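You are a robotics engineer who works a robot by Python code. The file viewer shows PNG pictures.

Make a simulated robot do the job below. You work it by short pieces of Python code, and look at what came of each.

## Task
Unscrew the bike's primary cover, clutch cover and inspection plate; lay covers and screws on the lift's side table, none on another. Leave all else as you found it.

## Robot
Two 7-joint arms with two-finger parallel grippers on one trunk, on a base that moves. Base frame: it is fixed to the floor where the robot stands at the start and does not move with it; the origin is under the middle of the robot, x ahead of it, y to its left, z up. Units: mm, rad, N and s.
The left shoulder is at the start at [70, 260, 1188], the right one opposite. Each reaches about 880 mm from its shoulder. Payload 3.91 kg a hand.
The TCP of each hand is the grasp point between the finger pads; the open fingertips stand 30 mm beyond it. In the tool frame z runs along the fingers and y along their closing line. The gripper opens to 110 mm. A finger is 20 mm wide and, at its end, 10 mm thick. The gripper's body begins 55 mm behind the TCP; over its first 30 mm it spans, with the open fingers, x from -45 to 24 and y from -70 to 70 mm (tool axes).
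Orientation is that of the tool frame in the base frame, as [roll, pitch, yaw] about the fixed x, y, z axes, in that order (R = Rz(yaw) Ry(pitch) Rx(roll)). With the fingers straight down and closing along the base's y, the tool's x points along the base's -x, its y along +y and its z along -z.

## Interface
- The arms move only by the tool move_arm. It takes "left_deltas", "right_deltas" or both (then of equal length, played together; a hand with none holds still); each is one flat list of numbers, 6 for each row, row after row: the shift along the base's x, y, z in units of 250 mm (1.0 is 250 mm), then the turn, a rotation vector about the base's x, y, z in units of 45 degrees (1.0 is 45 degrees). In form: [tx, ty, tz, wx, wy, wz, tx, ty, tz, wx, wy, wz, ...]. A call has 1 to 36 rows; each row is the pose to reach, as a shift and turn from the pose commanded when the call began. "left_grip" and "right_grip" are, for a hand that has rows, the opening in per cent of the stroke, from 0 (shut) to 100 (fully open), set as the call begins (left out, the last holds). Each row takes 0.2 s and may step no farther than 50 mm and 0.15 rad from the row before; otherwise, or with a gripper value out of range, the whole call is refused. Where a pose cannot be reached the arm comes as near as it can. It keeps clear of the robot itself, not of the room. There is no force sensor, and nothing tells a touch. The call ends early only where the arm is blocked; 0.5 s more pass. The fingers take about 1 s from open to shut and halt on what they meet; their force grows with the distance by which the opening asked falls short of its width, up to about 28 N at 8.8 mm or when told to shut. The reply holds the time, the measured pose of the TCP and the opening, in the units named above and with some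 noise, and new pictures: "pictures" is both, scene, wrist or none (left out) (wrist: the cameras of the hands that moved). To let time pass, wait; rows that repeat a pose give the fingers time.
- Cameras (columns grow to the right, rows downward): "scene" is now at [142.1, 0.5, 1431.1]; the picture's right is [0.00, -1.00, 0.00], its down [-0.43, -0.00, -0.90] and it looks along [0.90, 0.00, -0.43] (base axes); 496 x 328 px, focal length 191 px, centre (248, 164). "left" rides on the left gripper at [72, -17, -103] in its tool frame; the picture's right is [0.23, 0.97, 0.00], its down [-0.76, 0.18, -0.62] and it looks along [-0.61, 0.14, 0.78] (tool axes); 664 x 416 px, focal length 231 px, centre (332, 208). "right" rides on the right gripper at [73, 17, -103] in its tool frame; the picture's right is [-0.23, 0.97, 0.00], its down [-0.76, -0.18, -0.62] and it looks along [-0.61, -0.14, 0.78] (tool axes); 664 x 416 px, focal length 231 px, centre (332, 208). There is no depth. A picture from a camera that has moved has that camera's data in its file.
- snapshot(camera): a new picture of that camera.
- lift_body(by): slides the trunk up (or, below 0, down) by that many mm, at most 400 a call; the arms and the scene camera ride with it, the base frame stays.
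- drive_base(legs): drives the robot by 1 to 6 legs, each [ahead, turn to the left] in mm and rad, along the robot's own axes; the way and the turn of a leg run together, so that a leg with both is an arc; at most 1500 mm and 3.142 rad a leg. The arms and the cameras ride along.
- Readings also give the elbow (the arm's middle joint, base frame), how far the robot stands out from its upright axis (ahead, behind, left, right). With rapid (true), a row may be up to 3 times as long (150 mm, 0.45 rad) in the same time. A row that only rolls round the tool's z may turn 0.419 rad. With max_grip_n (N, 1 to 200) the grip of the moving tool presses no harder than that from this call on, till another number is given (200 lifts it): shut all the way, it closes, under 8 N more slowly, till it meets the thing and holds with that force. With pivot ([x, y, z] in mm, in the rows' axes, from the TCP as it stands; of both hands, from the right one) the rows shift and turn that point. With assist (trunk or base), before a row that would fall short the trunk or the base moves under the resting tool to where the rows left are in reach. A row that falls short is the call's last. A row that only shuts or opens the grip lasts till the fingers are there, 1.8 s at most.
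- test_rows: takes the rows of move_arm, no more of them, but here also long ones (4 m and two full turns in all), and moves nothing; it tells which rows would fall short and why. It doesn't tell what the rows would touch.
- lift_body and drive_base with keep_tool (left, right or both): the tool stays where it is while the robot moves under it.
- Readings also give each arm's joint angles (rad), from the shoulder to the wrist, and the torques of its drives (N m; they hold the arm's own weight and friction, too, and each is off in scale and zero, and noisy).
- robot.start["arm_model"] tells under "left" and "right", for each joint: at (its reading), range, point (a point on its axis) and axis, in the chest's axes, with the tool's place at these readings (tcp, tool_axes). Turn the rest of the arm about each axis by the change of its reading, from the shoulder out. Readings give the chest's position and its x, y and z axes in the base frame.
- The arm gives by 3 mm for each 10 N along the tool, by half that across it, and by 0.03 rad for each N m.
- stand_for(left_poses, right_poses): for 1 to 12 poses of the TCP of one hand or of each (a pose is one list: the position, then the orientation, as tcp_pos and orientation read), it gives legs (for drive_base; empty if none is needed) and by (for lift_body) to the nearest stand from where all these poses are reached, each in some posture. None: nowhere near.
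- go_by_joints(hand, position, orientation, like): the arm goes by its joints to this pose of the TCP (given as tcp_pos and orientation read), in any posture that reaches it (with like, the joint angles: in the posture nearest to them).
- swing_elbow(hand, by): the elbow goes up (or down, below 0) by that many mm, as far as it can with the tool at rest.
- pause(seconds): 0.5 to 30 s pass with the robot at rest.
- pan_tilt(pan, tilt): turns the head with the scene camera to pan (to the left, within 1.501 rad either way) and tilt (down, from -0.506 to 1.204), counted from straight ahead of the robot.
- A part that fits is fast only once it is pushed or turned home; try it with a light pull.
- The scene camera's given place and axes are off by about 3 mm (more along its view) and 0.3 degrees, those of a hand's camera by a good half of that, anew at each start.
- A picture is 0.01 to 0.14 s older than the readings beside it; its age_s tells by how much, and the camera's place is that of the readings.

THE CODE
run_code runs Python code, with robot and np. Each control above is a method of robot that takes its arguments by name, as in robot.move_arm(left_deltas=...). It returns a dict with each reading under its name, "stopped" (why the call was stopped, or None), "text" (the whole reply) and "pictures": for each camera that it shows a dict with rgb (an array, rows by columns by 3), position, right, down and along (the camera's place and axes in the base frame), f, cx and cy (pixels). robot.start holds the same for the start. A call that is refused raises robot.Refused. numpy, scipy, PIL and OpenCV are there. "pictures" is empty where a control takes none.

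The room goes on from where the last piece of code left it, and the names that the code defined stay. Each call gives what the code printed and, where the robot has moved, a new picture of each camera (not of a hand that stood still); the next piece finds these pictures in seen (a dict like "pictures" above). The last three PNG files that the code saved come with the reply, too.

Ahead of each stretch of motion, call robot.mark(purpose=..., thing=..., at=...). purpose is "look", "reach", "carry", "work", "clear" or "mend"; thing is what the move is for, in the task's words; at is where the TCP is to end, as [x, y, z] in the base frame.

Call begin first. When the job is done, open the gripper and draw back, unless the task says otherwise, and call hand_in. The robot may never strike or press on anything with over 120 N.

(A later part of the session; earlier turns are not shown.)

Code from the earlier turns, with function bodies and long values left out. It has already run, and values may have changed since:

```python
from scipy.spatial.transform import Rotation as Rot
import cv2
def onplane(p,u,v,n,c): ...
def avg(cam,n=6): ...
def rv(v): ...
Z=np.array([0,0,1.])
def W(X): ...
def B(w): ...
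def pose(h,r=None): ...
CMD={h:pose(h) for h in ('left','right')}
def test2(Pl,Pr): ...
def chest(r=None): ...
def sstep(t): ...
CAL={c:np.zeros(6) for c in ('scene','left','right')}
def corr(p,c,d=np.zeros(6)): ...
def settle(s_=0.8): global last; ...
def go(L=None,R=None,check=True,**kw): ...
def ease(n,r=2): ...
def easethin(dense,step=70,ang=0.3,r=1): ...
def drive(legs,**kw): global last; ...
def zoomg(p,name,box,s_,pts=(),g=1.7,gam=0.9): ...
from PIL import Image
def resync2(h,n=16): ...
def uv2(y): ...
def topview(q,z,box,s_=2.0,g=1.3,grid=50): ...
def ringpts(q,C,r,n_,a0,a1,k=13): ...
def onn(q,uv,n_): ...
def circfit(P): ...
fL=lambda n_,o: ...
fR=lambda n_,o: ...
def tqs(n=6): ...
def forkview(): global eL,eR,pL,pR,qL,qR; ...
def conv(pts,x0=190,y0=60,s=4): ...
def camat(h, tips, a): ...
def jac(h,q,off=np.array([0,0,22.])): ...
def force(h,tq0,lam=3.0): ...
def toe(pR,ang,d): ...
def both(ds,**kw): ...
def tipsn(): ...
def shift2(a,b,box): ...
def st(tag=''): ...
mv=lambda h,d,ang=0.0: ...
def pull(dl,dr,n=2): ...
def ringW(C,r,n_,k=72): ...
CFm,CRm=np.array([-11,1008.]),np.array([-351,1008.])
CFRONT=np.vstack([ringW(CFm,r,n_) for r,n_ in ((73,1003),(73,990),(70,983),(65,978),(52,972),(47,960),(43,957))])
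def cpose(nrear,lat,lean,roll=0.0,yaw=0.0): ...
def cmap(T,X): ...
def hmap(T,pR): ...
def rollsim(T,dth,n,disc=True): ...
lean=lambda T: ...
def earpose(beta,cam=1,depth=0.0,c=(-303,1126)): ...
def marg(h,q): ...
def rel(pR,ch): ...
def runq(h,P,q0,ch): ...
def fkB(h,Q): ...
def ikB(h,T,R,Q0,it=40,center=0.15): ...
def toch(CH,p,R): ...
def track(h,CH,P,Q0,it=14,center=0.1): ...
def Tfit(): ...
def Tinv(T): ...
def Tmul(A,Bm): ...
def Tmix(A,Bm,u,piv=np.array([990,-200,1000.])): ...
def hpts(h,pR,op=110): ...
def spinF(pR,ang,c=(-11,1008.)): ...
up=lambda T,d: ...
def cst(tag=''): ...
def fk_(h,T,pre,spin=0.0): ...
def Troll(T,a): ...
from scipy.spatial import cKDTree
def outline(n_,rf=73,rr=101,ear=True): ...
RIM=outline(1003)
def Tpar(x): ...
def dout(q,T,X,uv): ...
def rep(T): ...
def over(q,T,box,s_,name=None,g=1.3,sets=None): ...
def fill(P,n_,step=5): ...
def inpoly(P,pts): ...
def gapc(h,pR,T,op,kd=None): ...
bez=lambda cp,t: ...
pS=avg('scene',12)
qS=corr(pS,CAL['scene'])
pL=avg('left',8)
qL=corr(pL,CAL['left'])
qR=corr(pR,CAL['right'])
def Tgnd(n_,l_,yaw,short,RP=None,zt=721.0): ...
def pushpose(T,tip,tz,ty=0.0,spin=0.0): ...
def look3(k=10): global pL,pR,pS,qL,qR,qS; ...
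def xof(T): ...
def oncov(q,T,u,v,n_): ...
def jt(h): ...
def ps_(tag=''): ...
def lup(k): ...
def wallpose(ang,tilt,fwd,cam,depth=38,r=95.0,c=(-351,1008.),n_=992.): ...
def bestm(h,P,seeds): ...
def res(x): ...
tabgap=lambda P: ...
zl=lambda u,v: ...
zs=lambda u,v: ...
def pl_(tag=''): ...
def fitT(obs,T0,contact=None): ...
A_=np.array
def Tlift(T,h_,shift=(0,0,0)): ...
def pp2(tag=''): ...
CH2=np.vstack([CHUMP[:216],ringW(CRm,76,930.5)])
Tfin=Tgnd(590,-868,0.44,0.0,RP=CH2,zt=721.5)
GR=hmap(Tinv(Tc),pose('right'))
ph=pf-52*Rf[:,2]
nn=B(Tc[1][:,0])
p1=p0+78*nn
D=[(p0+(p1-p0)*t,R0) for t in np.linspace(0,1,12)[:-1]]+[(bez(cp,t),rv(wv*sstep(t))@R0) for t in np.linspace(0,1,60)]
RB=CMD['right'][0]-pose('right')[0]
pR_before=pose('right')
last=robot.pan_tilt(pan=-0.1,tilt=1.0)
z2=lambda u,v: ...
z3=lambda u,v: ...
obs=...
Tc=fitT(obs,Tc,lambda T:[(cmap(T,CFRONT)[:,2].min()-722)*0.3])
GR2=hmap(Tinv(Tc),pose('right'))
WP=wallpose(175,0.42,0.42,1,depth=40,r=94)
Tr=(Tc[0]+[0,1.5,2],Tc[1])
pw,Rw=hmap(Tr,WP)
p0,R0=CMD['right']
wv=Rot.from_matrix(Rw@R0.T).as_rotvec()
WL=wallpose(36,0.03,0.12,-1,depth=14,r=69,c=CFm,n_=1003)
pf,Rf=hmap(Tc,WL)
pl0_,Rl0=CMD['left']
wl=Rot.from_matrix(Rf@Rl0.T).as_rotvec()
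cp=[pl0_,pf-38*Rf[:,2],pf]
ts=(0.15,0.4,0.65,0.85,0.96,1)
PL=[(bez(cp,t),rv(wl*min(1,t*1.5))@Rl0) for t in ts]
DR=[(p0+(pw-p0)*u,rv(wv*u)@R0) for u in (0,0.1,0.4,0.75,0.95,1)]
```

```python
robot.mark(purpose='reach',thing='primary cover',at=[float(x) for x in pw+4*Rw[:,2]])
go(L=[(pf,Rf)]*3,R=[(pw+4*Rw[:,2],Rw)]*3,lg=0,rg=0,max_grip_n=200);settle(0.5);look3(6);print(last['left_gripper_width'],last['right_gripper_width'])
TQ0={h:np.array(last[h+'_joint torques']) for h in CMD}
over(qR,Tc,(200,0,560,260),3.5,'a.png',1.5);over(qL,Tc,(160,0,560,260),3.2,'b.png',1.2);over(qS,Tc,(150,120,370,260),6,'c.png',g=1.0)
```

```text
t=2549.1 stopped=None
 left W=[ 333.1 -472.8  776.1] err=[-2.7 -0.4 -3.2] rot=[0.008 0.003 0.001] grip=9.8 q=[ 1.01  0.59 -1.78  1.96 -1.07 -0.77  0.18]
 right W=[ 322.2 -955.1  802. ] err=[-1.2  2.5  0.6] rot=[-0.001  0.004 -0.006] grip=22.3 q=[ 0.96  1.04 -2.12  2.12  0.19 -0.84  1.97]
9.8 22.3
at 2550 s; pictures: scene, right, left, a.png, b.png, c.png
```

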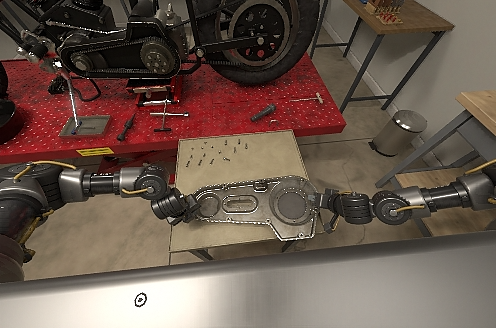

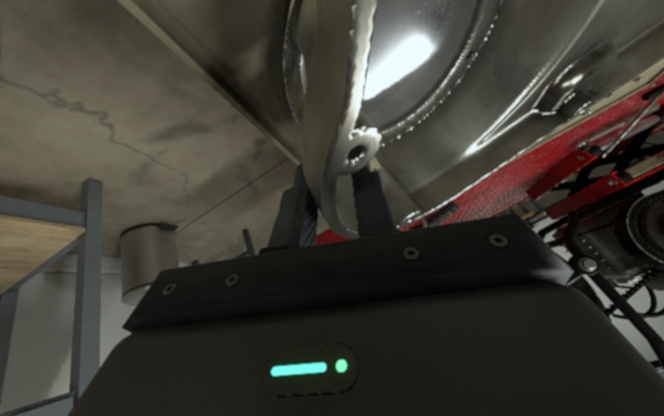

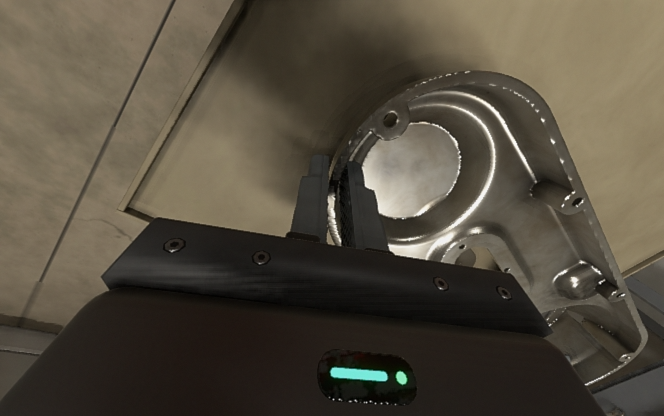

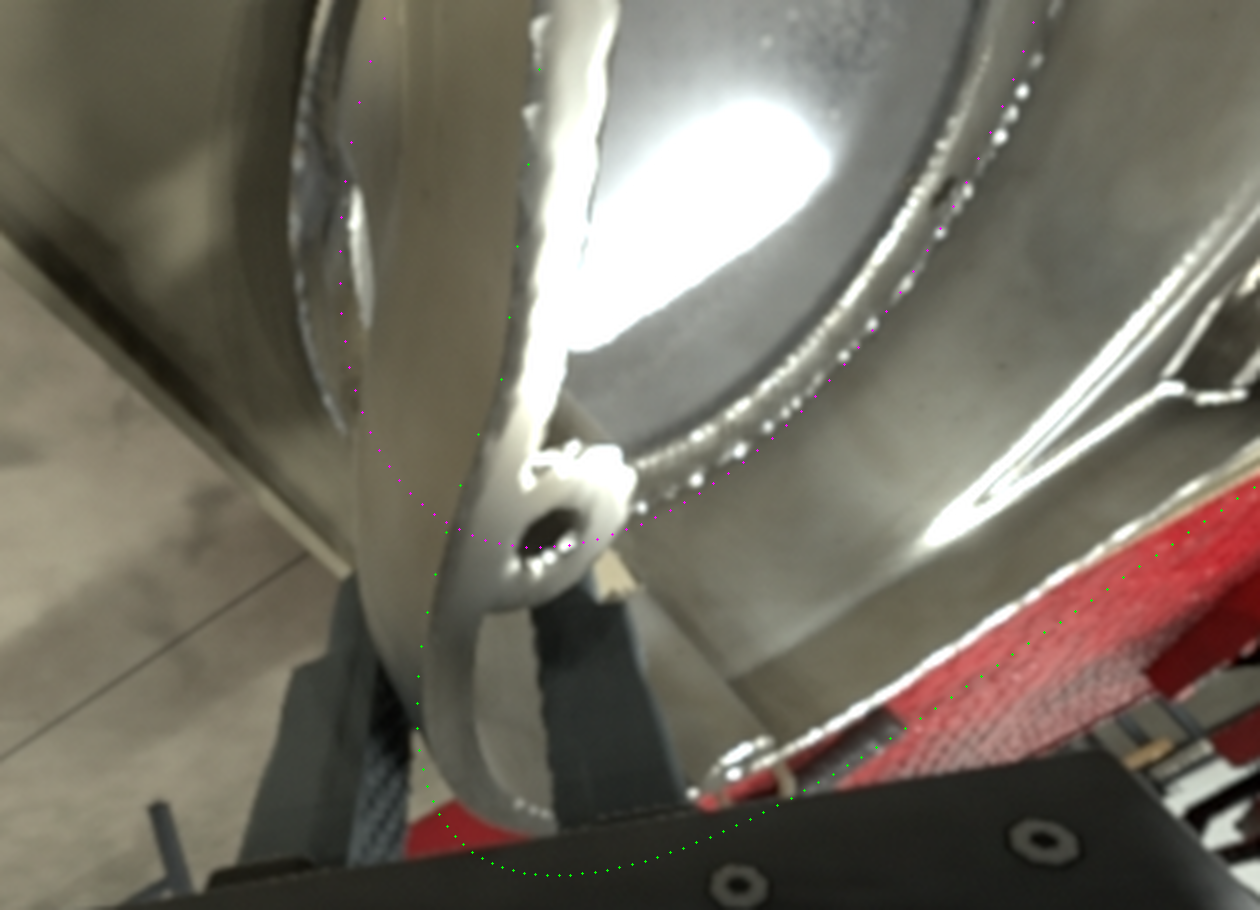

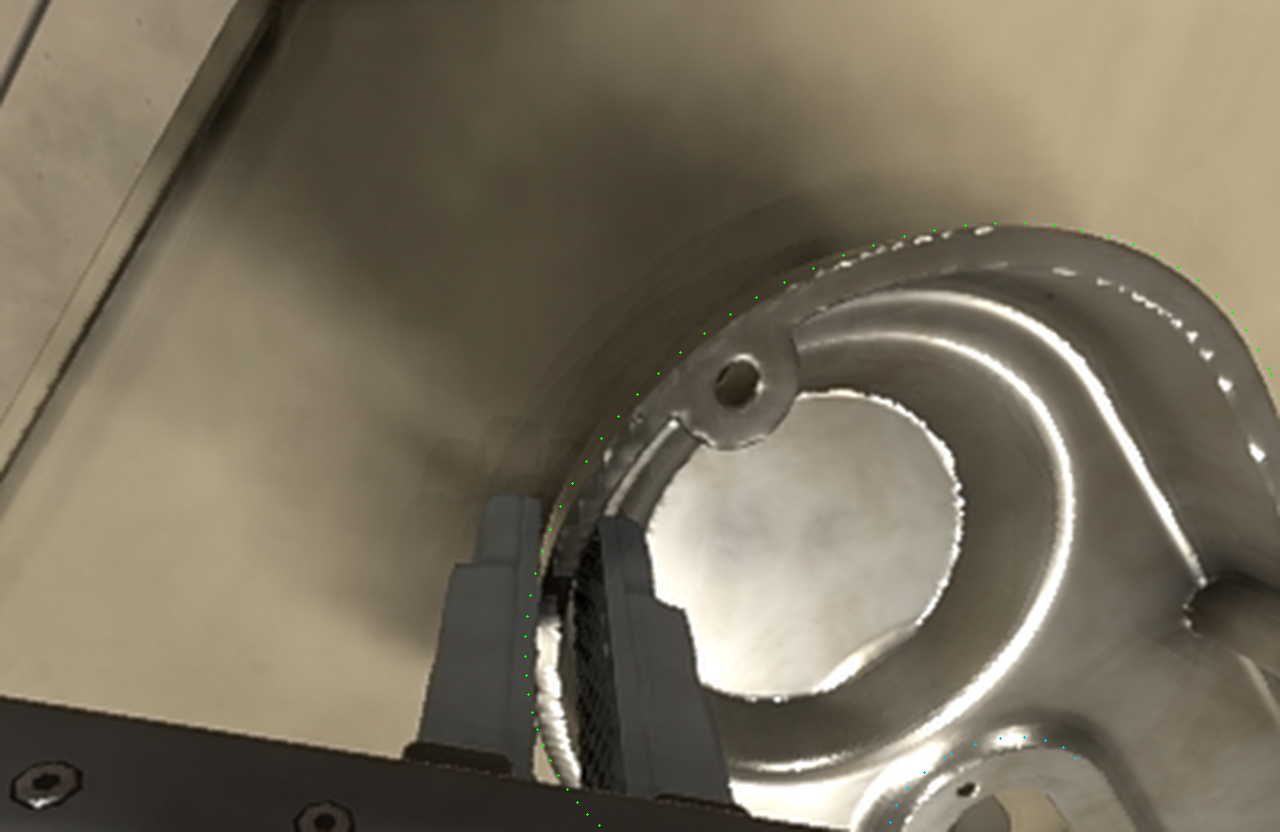

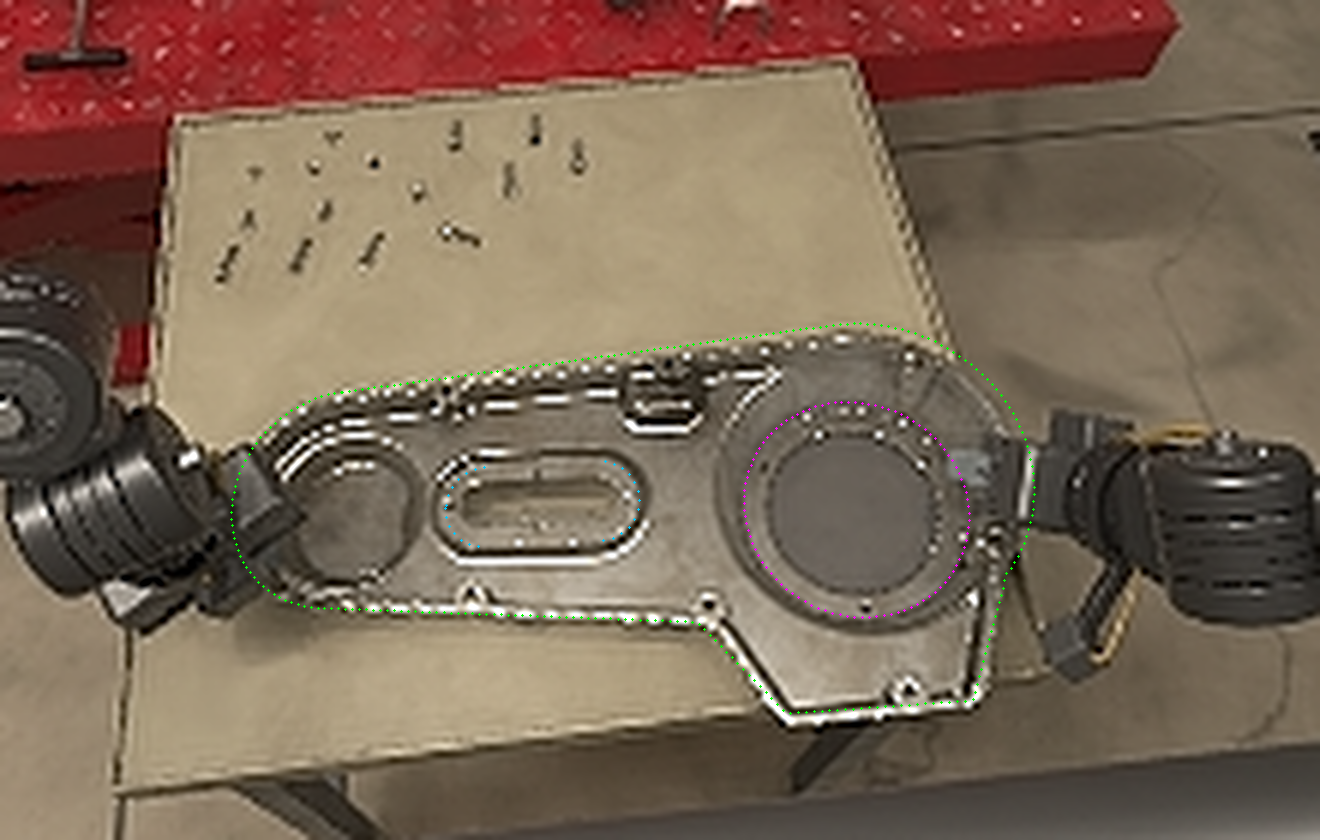

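```python
z4=lambda u,v:A_((150+u/6,120+v/6));z5=lambda u,v:A_((160+u/3.2,v/3.2))
obs=[(qL,k,z5(*uv),0.5) for k,uv in (('P3',(738,381)),('If',(966,790)))]+[(qR,'P7',A_((552,540))/3.5+[200,0],0.2)]+[(qS,k,z4(*uv),1) for k,uv in (('P5',(710,607)),('P6',(908,690)),('C3',(866,605)),('P4',(474,597)),('P8',(912,364)),('P7',(993,543)),('C1',(763,467)),('Ib',(538,473)))]
Tc=fitT(obs,Tc,lambda T:[(cmap(T,CFRONT)[:,2].min()-722)*0.4,(cmap(T,CH2)[:,2].min()-729)*0.3]);rep(Tc)
GG={h:hmap(Tinv(Tc),CMD[h]) for h in CMD};sag={'left':2.5*Z,'right':4*Z};hp=lambda h,T,s_=1:(hmap(T,GG[h])[0]+sag[h]*s_,hmap(T,GG[h])[1])
w0=np.array([last['left_gripper_width'],last['right_gripper_width']])
robot.mark(purpose='carry',thing='primary cover',at=[float(x) for x in hmap(Tfin,GG['right'])[0]])
Tu=up(Tc,16);Te=up(Tfin,15);Ts=[up(Tmix(Tu,Te,u),5*np.sin(np.pi*u)) for u in ease(13,3)]
t=test2([hp('left',T) for T in [Tu]+Ts+[Tfin]],[hp('right',T) for T in [Tu]+Ts+[Tfin]]);print(t[:300])
if 'every row' in t:
    zs_=((2,0.6),(8,1),(14,1),(16,1));go(L=[hp('left',up(Tc,z),s_) for z,s_ in zs_],R=[hp('right',up(Tc,z),s_) for z,s_ in zs_],quiet=True)
    w1=np.array([last['left_gripper_width'],last['right_gripper_width']]);print(w0,w1,force('left',TQ0['left'])[0],force('right',TQ0['right'])[0])
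    if np.abs(w1-w0).max()<1.6:
        go(L=[hp('left',T) for T in Ts],R=[hp('right',T) for T in Ts]);Tx=Te
    else: Tx=Tu
    look3(6);over(qR,Tx,(200,0,560,260),3.5,'a.png',1.5);over(qL,Tx,(0,0,664,290),2,'b.png',1.2);over(qS,Tx,(150,110,370,260),6,'c.png',g=1.0)
```

```text
[ 335.44  -868.55   807.425   -0.112    1.59    -0.105] [-1.3 -0.4  1.7  0.8 -0.5 -0.1 -0.5 -0.7 -0.9  0.1 -0.2  0.5 -0.6 -0.2  2.1  0.   1.  -0.8  0.1  0.2  1.2 -0.3 -0.2 -0.5]
lean 83.9 {'ear': [224.0, -809.0, 787.0], 'disc': [336.0, -877.0, 728.0], 'plate': [355.0, -663.0, 759.0], 'dome': [374.0, -537.0, 726.0]} lows [ 333.5 -837.4  722.6] [ 371.  -494.8  721.5]
every row is in reach
[ 9.8 22.3] [ 9.7 22.2] [-0.  2. 11.] [ 0.  1. 10.]
t=2553.8 stopped=None
 left W=[ 379.4 -523.   792.2] err=[-0.3  1.1 -5.7] rot=[ 0.006  0.012 -0.   ] grip=9.7 q=[ 1.16  0.32 -1.86  1.78 -1.25 -0.63  0.97]
 right W=[ 621.7 -943.5  804.7] err=[-1.7  0.7 -6.9] rot=[-0.005  0.011 -0.002] grip=21.9 q=[ 1.27  0.51 -2.08  0.93 -0.34  0.34  1.94]
at 2554 s; pictures: scene, right, left, a.png, b.png, c.png
```

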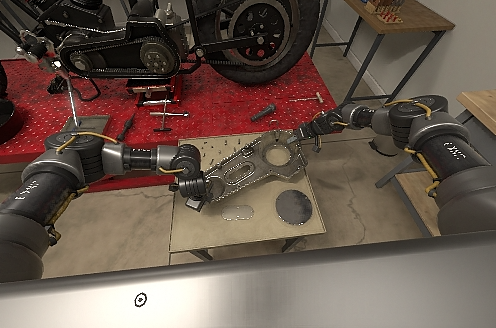

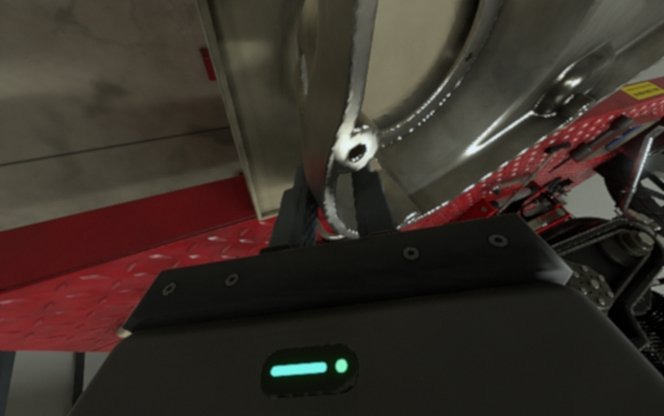

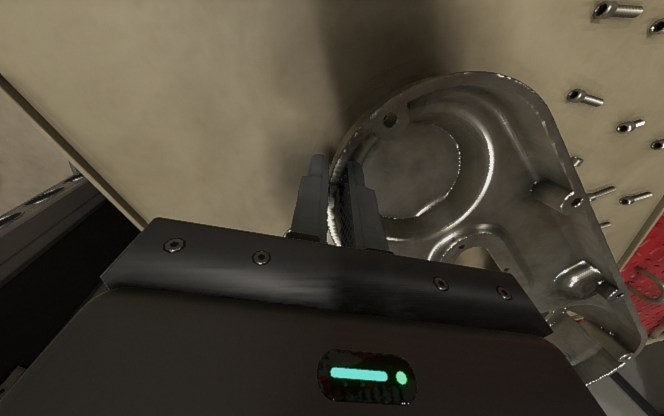

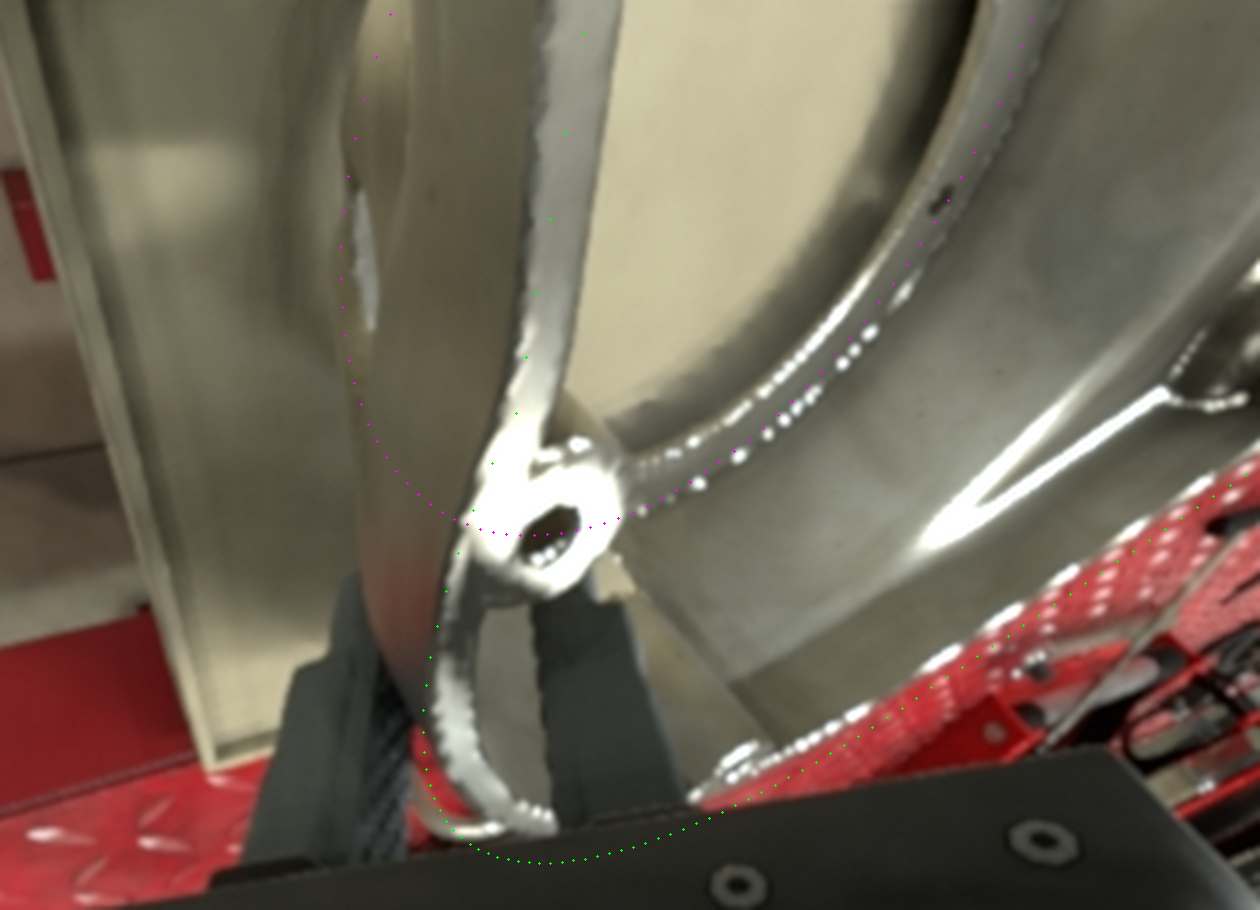

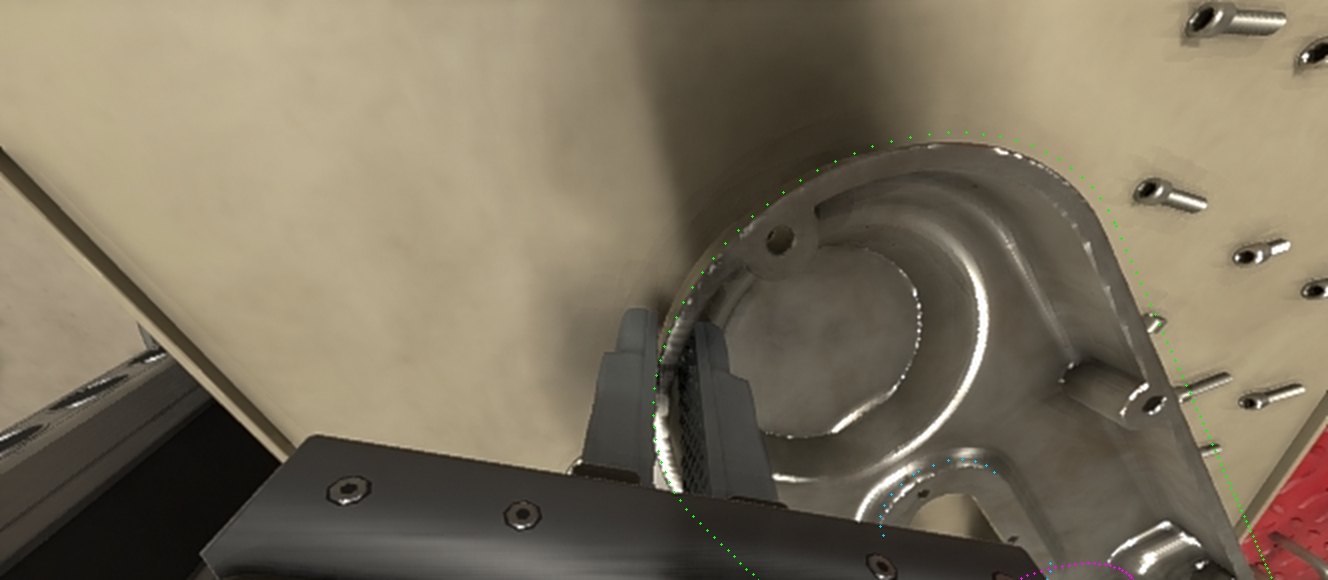

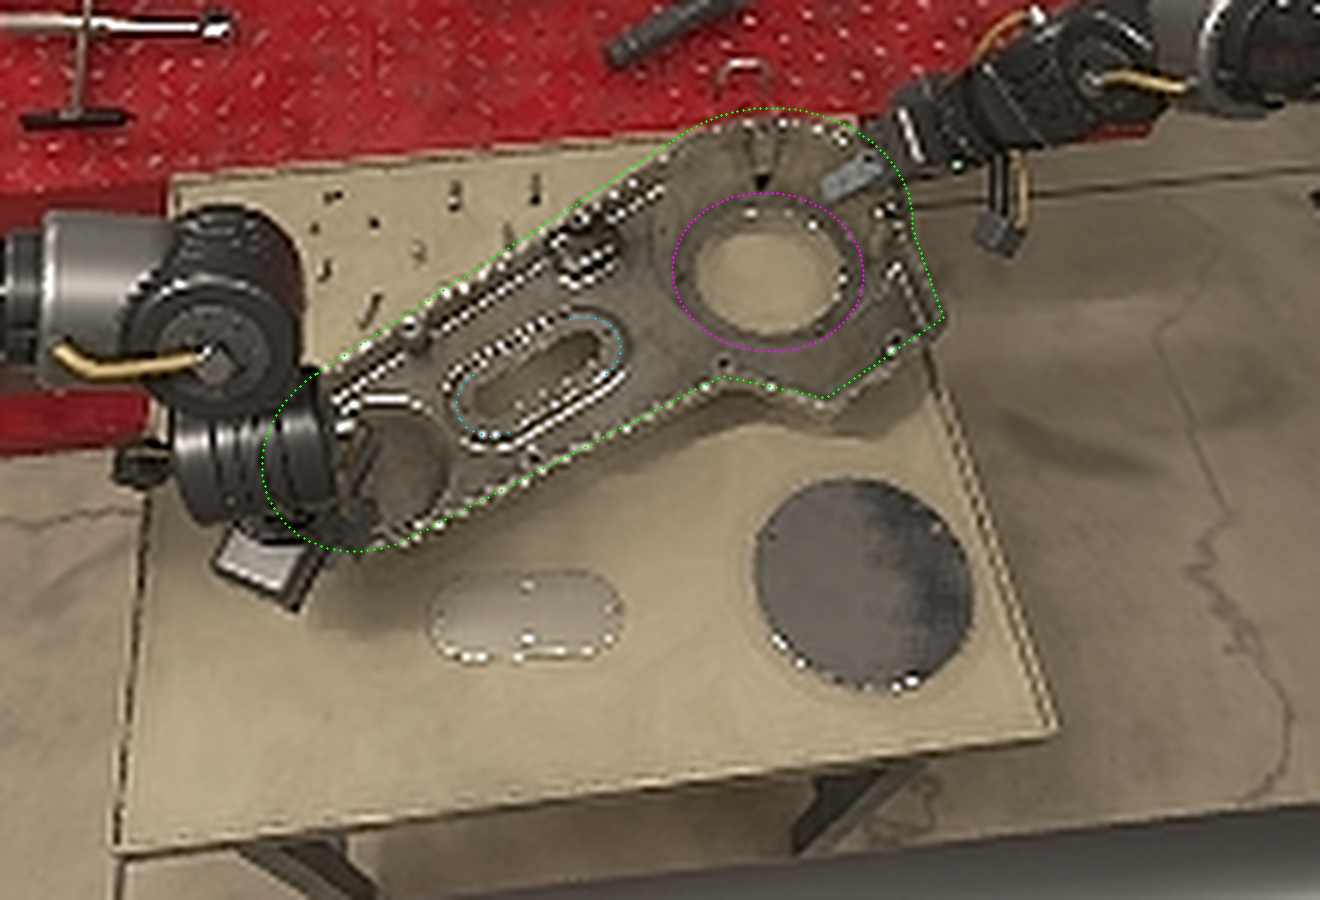

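```python
im=topview(qS,724,(190,790,-350,-1020),1.8,g=1.15)
def foot(im,T,c=(255,0,0),n1=790,l0=-350,s_=1.8):
    for X in cmap(T,RIM[::2]): cv2.circle(im,(int((l0-X[1])*s_),int((n1-X[0])*s_)),1,c,-1)
foot(im,Tfin)
SCW=[(610,-612),(597,-642),(585,-547),(640,-668),(660,-728)]
for n_,l_ in SCW: cv2.circle(im,(int((-350-l_)*1.8),int((790-n_)*1.8)),8,(0,0,255),1)
Image.fromarray(im).save('a.png')
F2=cmap(Tfin,RIM)[:,:2];print([round(np.linalg.norm(F2-s_,axis=1).min()) for s_ in SCW],F2.min(0).round(),F2.max(0).round())
print('P5 end from left cam',W(onplane(qL,1157/2,322/2,Z,726)).round(),'P3',W(onplane(qL,1148/2,190/2,Z,726)).round())
```

```text
[44, 17, 54, 42, 29] [ 370. -963.] [ 688. -483.]
P5 end from left cam [ 610. -611.  726.] P3 [ 583. -543.  726.]
at 2554 s; pictures: a.png
```

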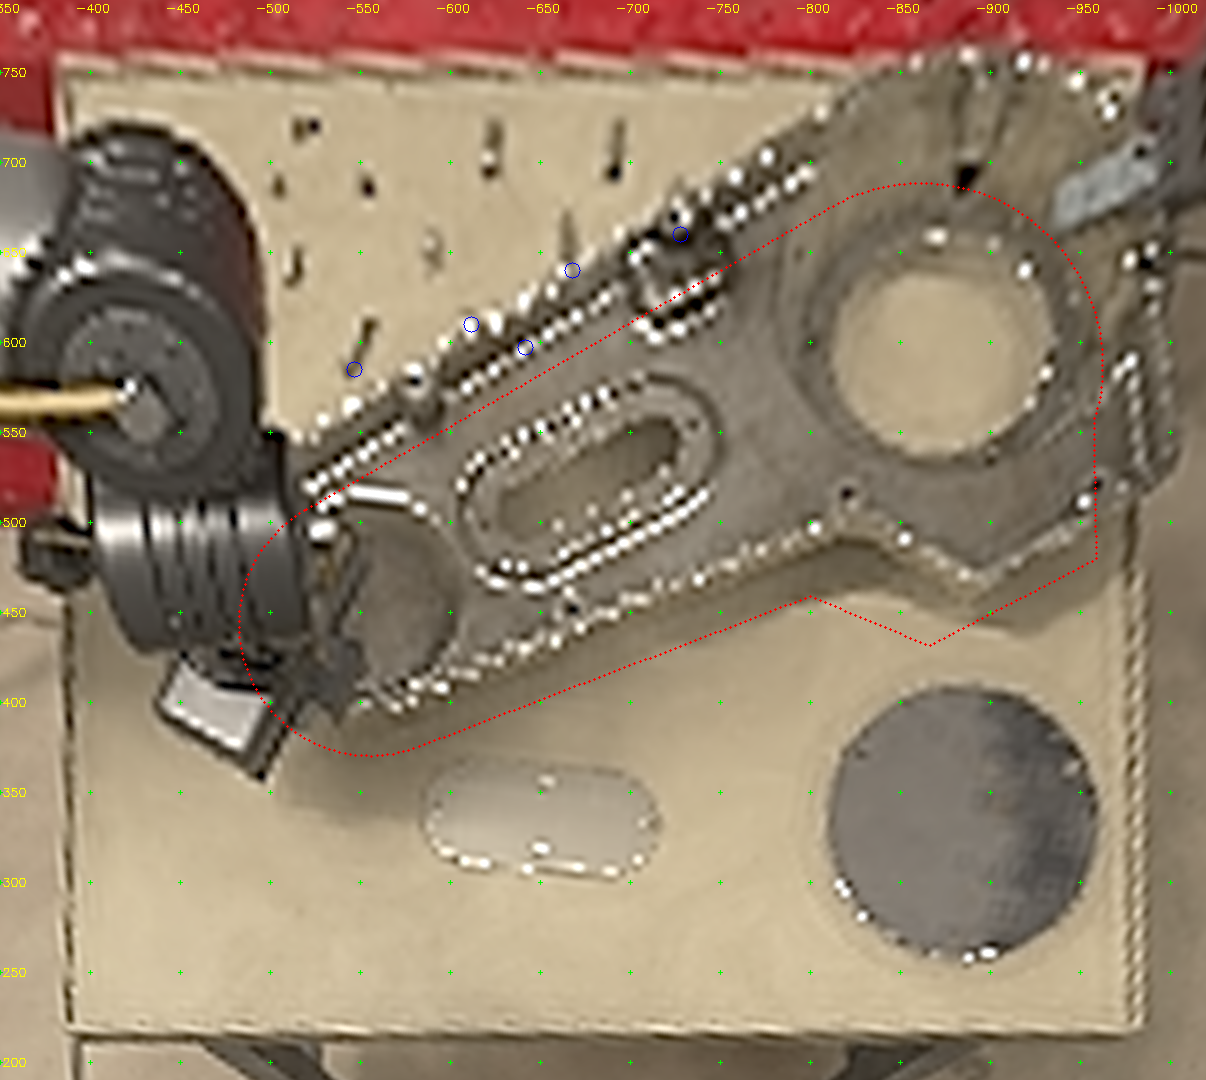

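```python
robot.mark(purpose='carry',thing='primary cover',at=[float(x) for x in hmap(Tfin,GG['right'])[0]])
TQ0={h:np.array(last[h+'_joint torques']) for h in CMD};J0={h:jt(h)-CMD[h][0] for h in CMD}
zs_=((12,1),(7,1),(2.5,1),(0.5,0.6),(0,0))
go(L=[hp('left',up(Tfin,z),s_) for z,s_ in zs_],R=[hp('right',up(Tfin,z),s_) for z,s_ in zs_]);settle(0.5)
for h in CMD: print(h,W(jt(h)-CMD[h][0]-J0[h]).round(1),force(h,TQ0[h])[0],last[h+'_gripper_width'])
look3(6);over(qR,Tfin,(200,0,560,260),3.5,'a.png',1.5);over(qL,Tfin,(0,0,664,290),2,'b.png',1.2)
```

```text
t=2555.0 stopped=None
 left W=[ 376.4 -523.   776.8] err=[-3.3  1.  -3.6] rot=[0.005 0.006 0.   ] grip=9.6 q=[ 1.13  0.32 -1.87  1.74 -1.21 -0.65  0.92]
 right W=[ 622.  -942.3  794.1] err=[-1.4  1.8  1.5] rot=[ 0.001 -0.002 -0.001] grip=21.9 q=[ 1.24  0.49 -2.06  0.88 -0.32  0.36  1.92]
left [-3.3 -1.   4.9] [ 0.  1. -8.] 9.6
right [-1.8  0.7  9.9] [ -1.  -1. -10.] 21.9
at 2556 s; pictures: scene, right, left, a.png, b.png
```

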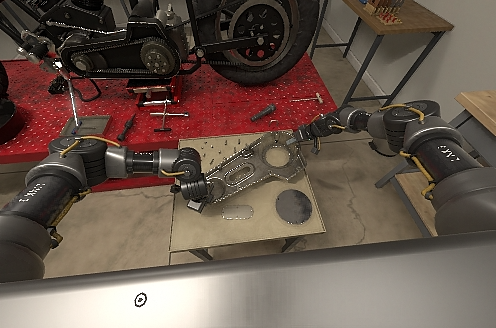

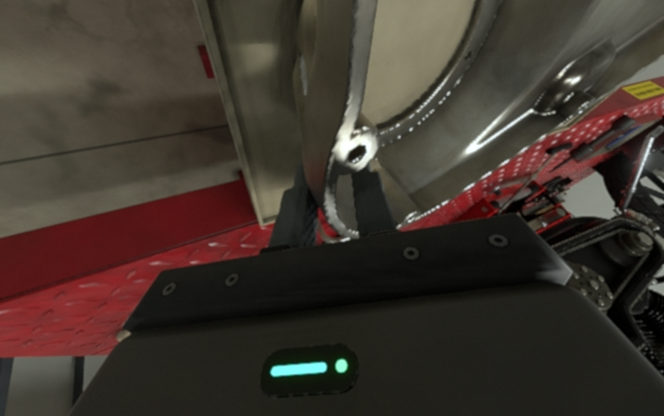

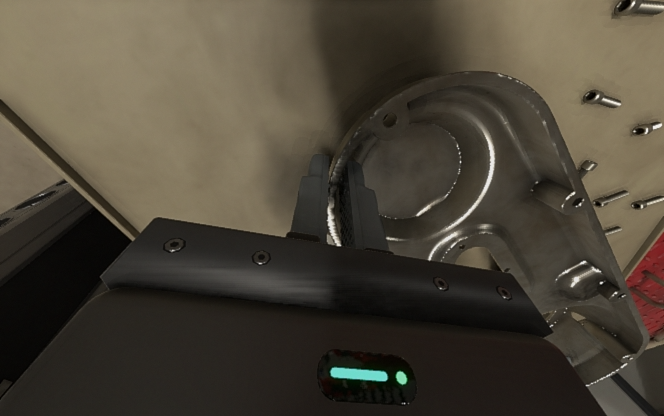

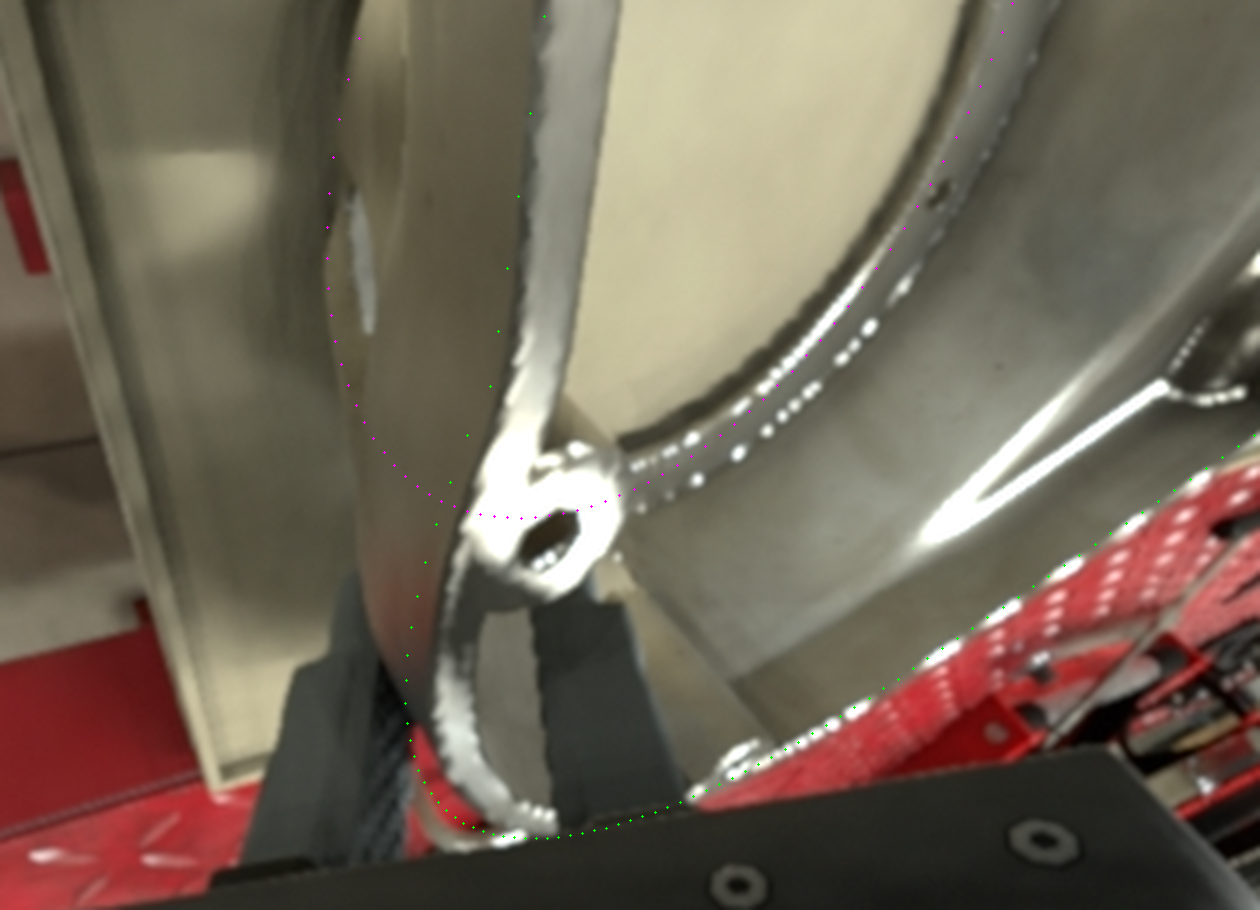

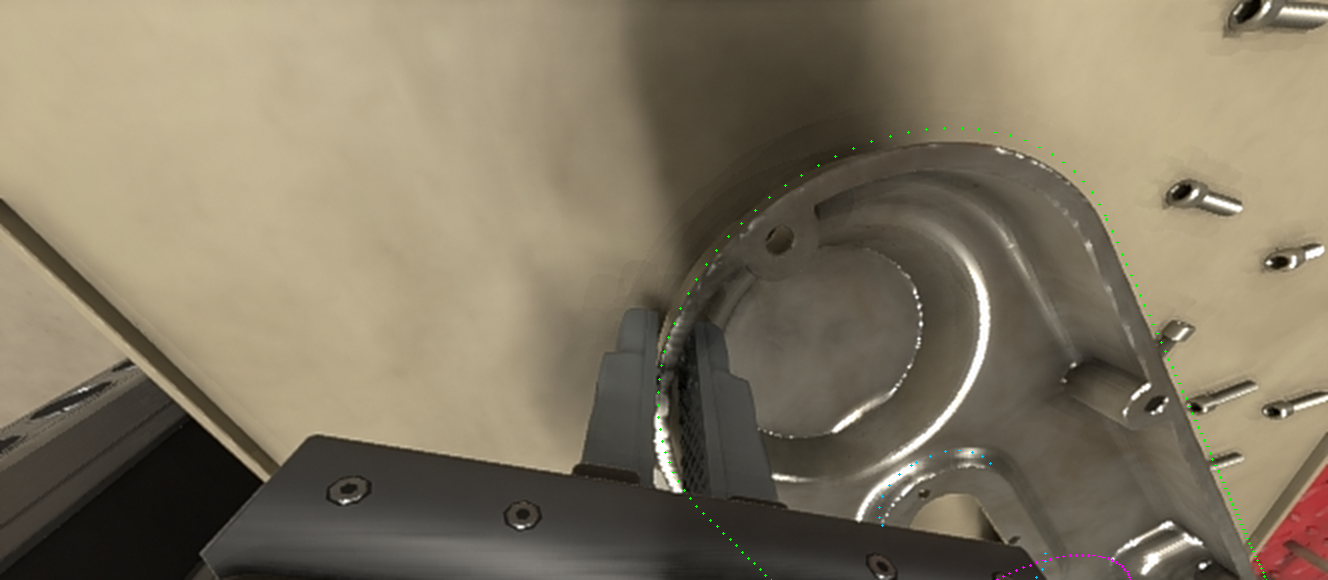

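```python
(pl,Rl),(pr,Rr)=CMD['left'],CMD['right'];pr=pr+2*Z
eL_=pl-75*Rl[:,2]+B([-35,95,85]);eR_=pr-85*Rr[:,2]+B([-110,-45,85])
robot.mark(purpose='clear',thing='primary cover',at=[float(x) for x in eR_])
ds=(0,0,5,20,45,72)
A1=[(pl-d*Rl[:,2],Rl) for d in ds];B1=[(pr-d*1.15*Rr[:,2],Rr) for d in ds]
A2=[(bez([A1[-1][0],A1[-1][0]-45*Rl[:,2],eL_],t),Rl) for t in (0.2,0.45,0.7,0.9,1)];B2=[(bez([B1[-1][0],B1[-1][0]-45*Rr[:,2],eR_],t),Rr) for t in (0.2,0.45,0.7,0.9,1)]
t=test2(A1+A2,B1+B2);print(t[:300])
if 'every row' in t:
    go(L=A1,R=B1,lg=36,rg=41,quiet=True);go(L=A2,R=B2,lg=100,rg=100);settle(1.0)
    look3(16);zoomg(pS,'a.png',(150,110,370,260),6,g=1.1);Image.fromarray(topview(qS,724,(190,790,-350,-1020),1.8,g=1.15)).save('b.png');zoomg(pL,'c.png',(0,0,664,290),2,g=1.3)
```

```text
every row is in reach
t=2558.8 stopped=None
 left W=[ 326.6 -428.3  937. ] err=[-5.2  2.8 -2.2] rot=[ 0.002 -0.005 -0.   ] grip=109.9 q=[ 1.62  0.52 -2.09  2.42 -1.28 -0.49  1.38]
 right W=[  486.  -1028.3   948.8] err=[ 0.5 -2.  -2. ] rot=[-0.01  -0.002 -0.023] grip=109.8 q=[ 1.65  1.08 -2.12  1.78 -0.54  0.08  1.95]
at 2560 s; pictures: scene, right, left, a.png, b.png, c.png
```

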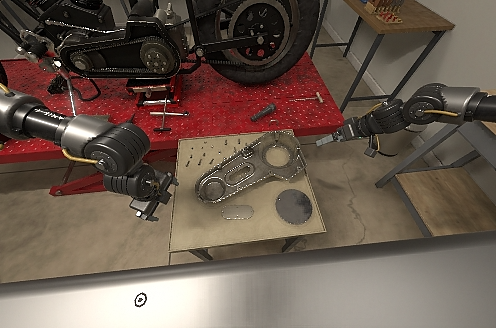

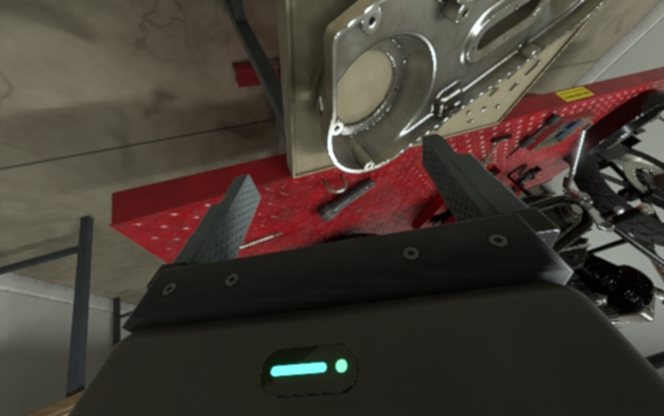

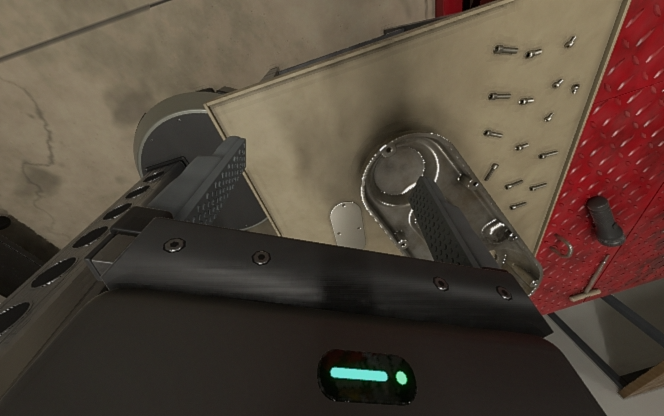

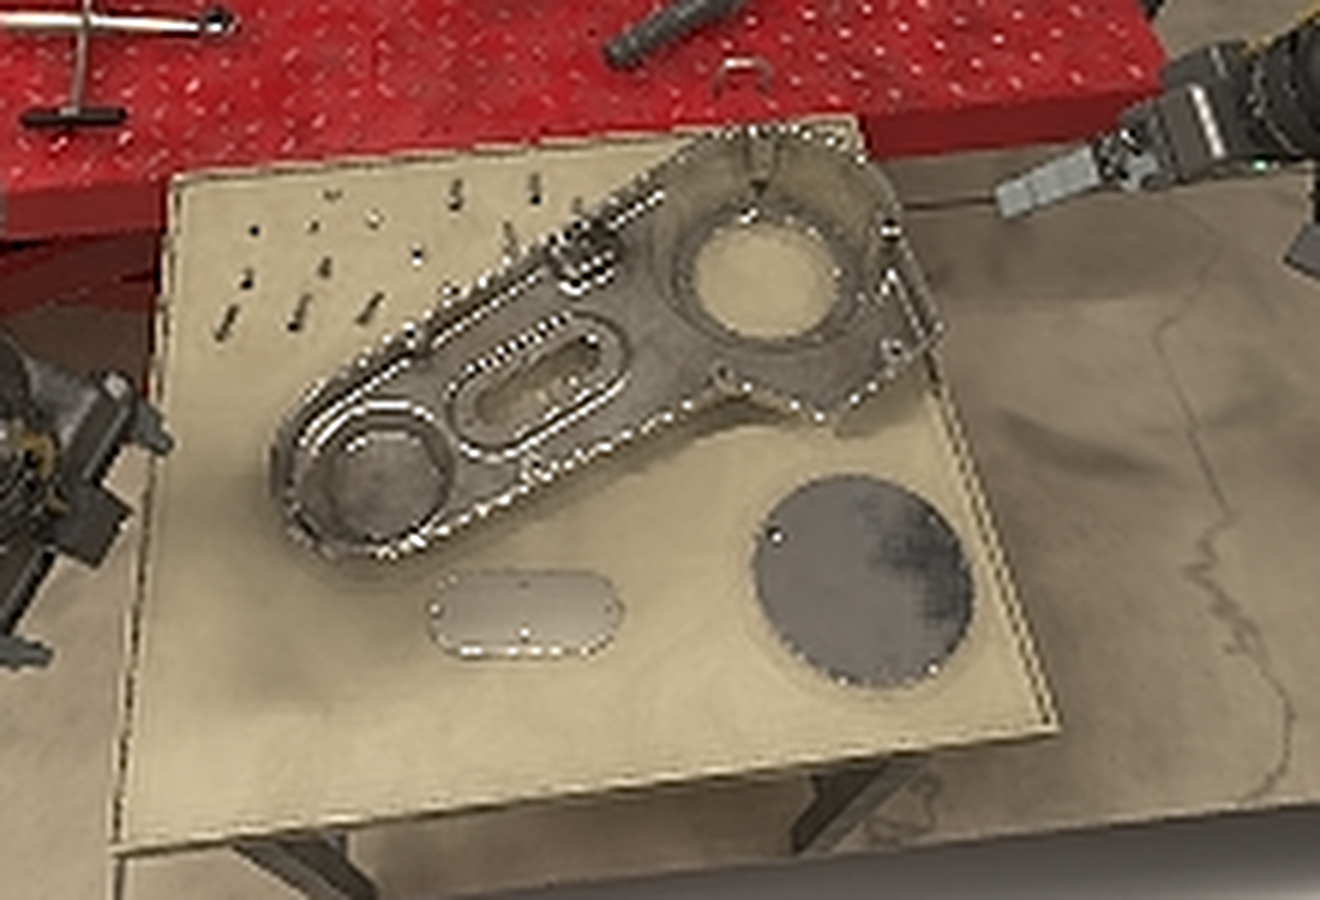

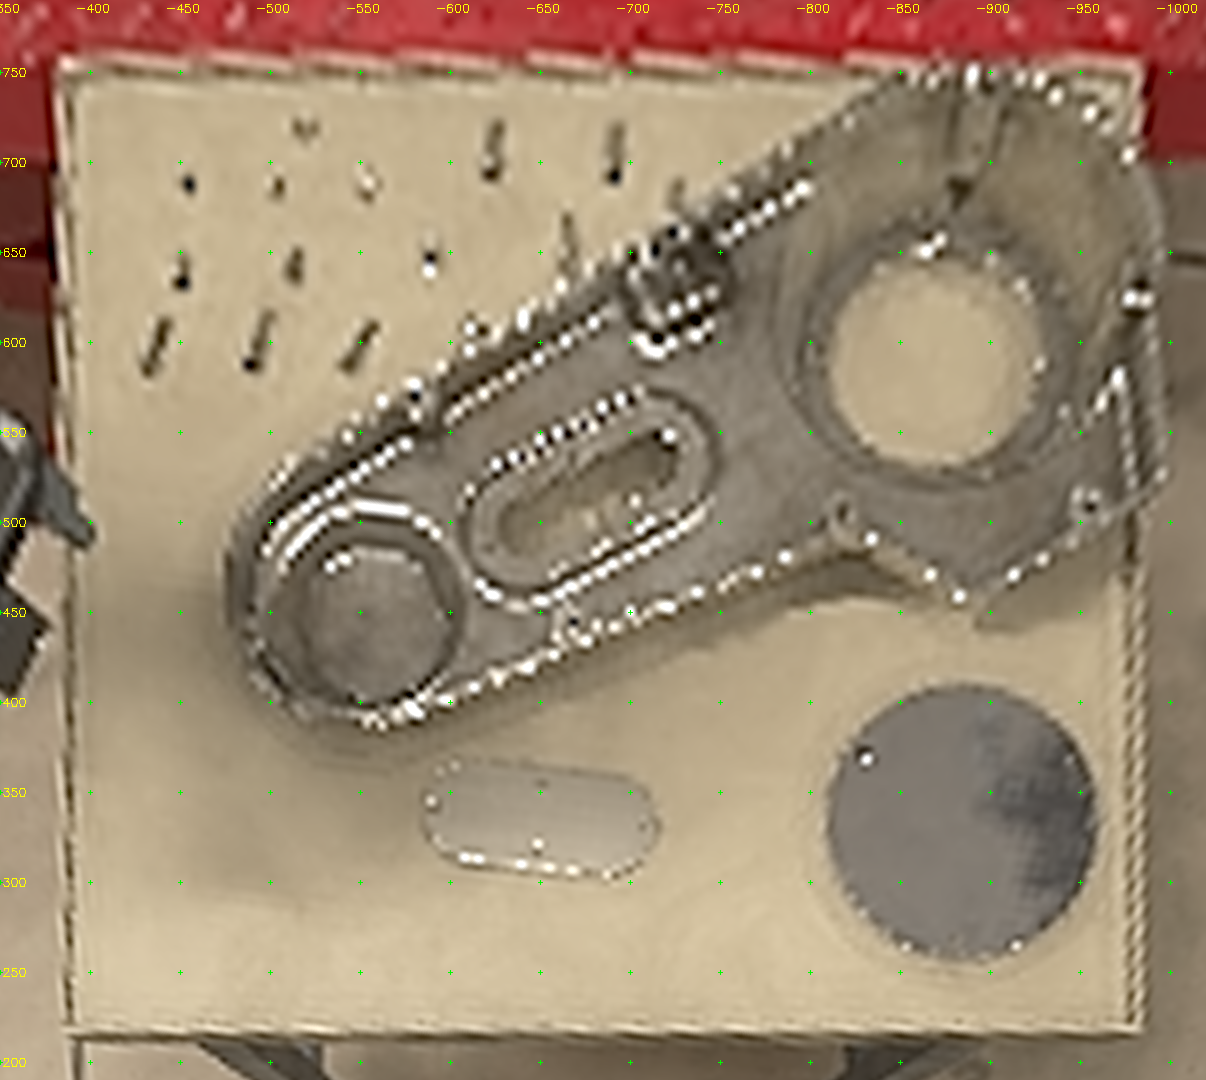

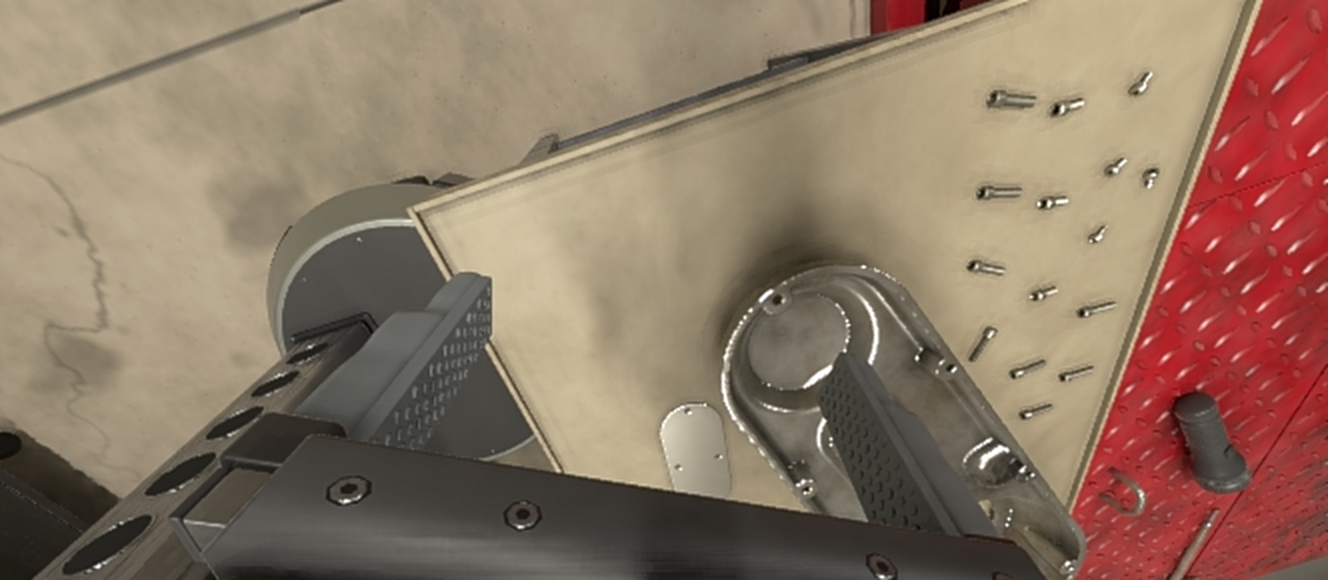

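```python
q0=corr(robot.start['pictures']['scene'],CAL['scene'])
a=topview(q0,730,(740,1200,300,-1200),0.85,g=1.2,grid=100);b=topview(qS,730,(740,1200,300,-1200),0.85,g=1.2,grid=100)
Image.fromarray(np.vstack([a,b])).save('a.png');zoomg(pS,'b.png',(0,0,350,180),3.7,g=1.3)
p2=avg('scene',16);print(np.abs(cv2.GaussianBlur(np.asarray(p2['rgb'],np.float32)-np.asarray(pS['rgb'],np.float32),(0,0),1.2))[125:250,170:330].max())
```

```text
0.3933805
at 2560 s; pictures: a.png, b.png
```

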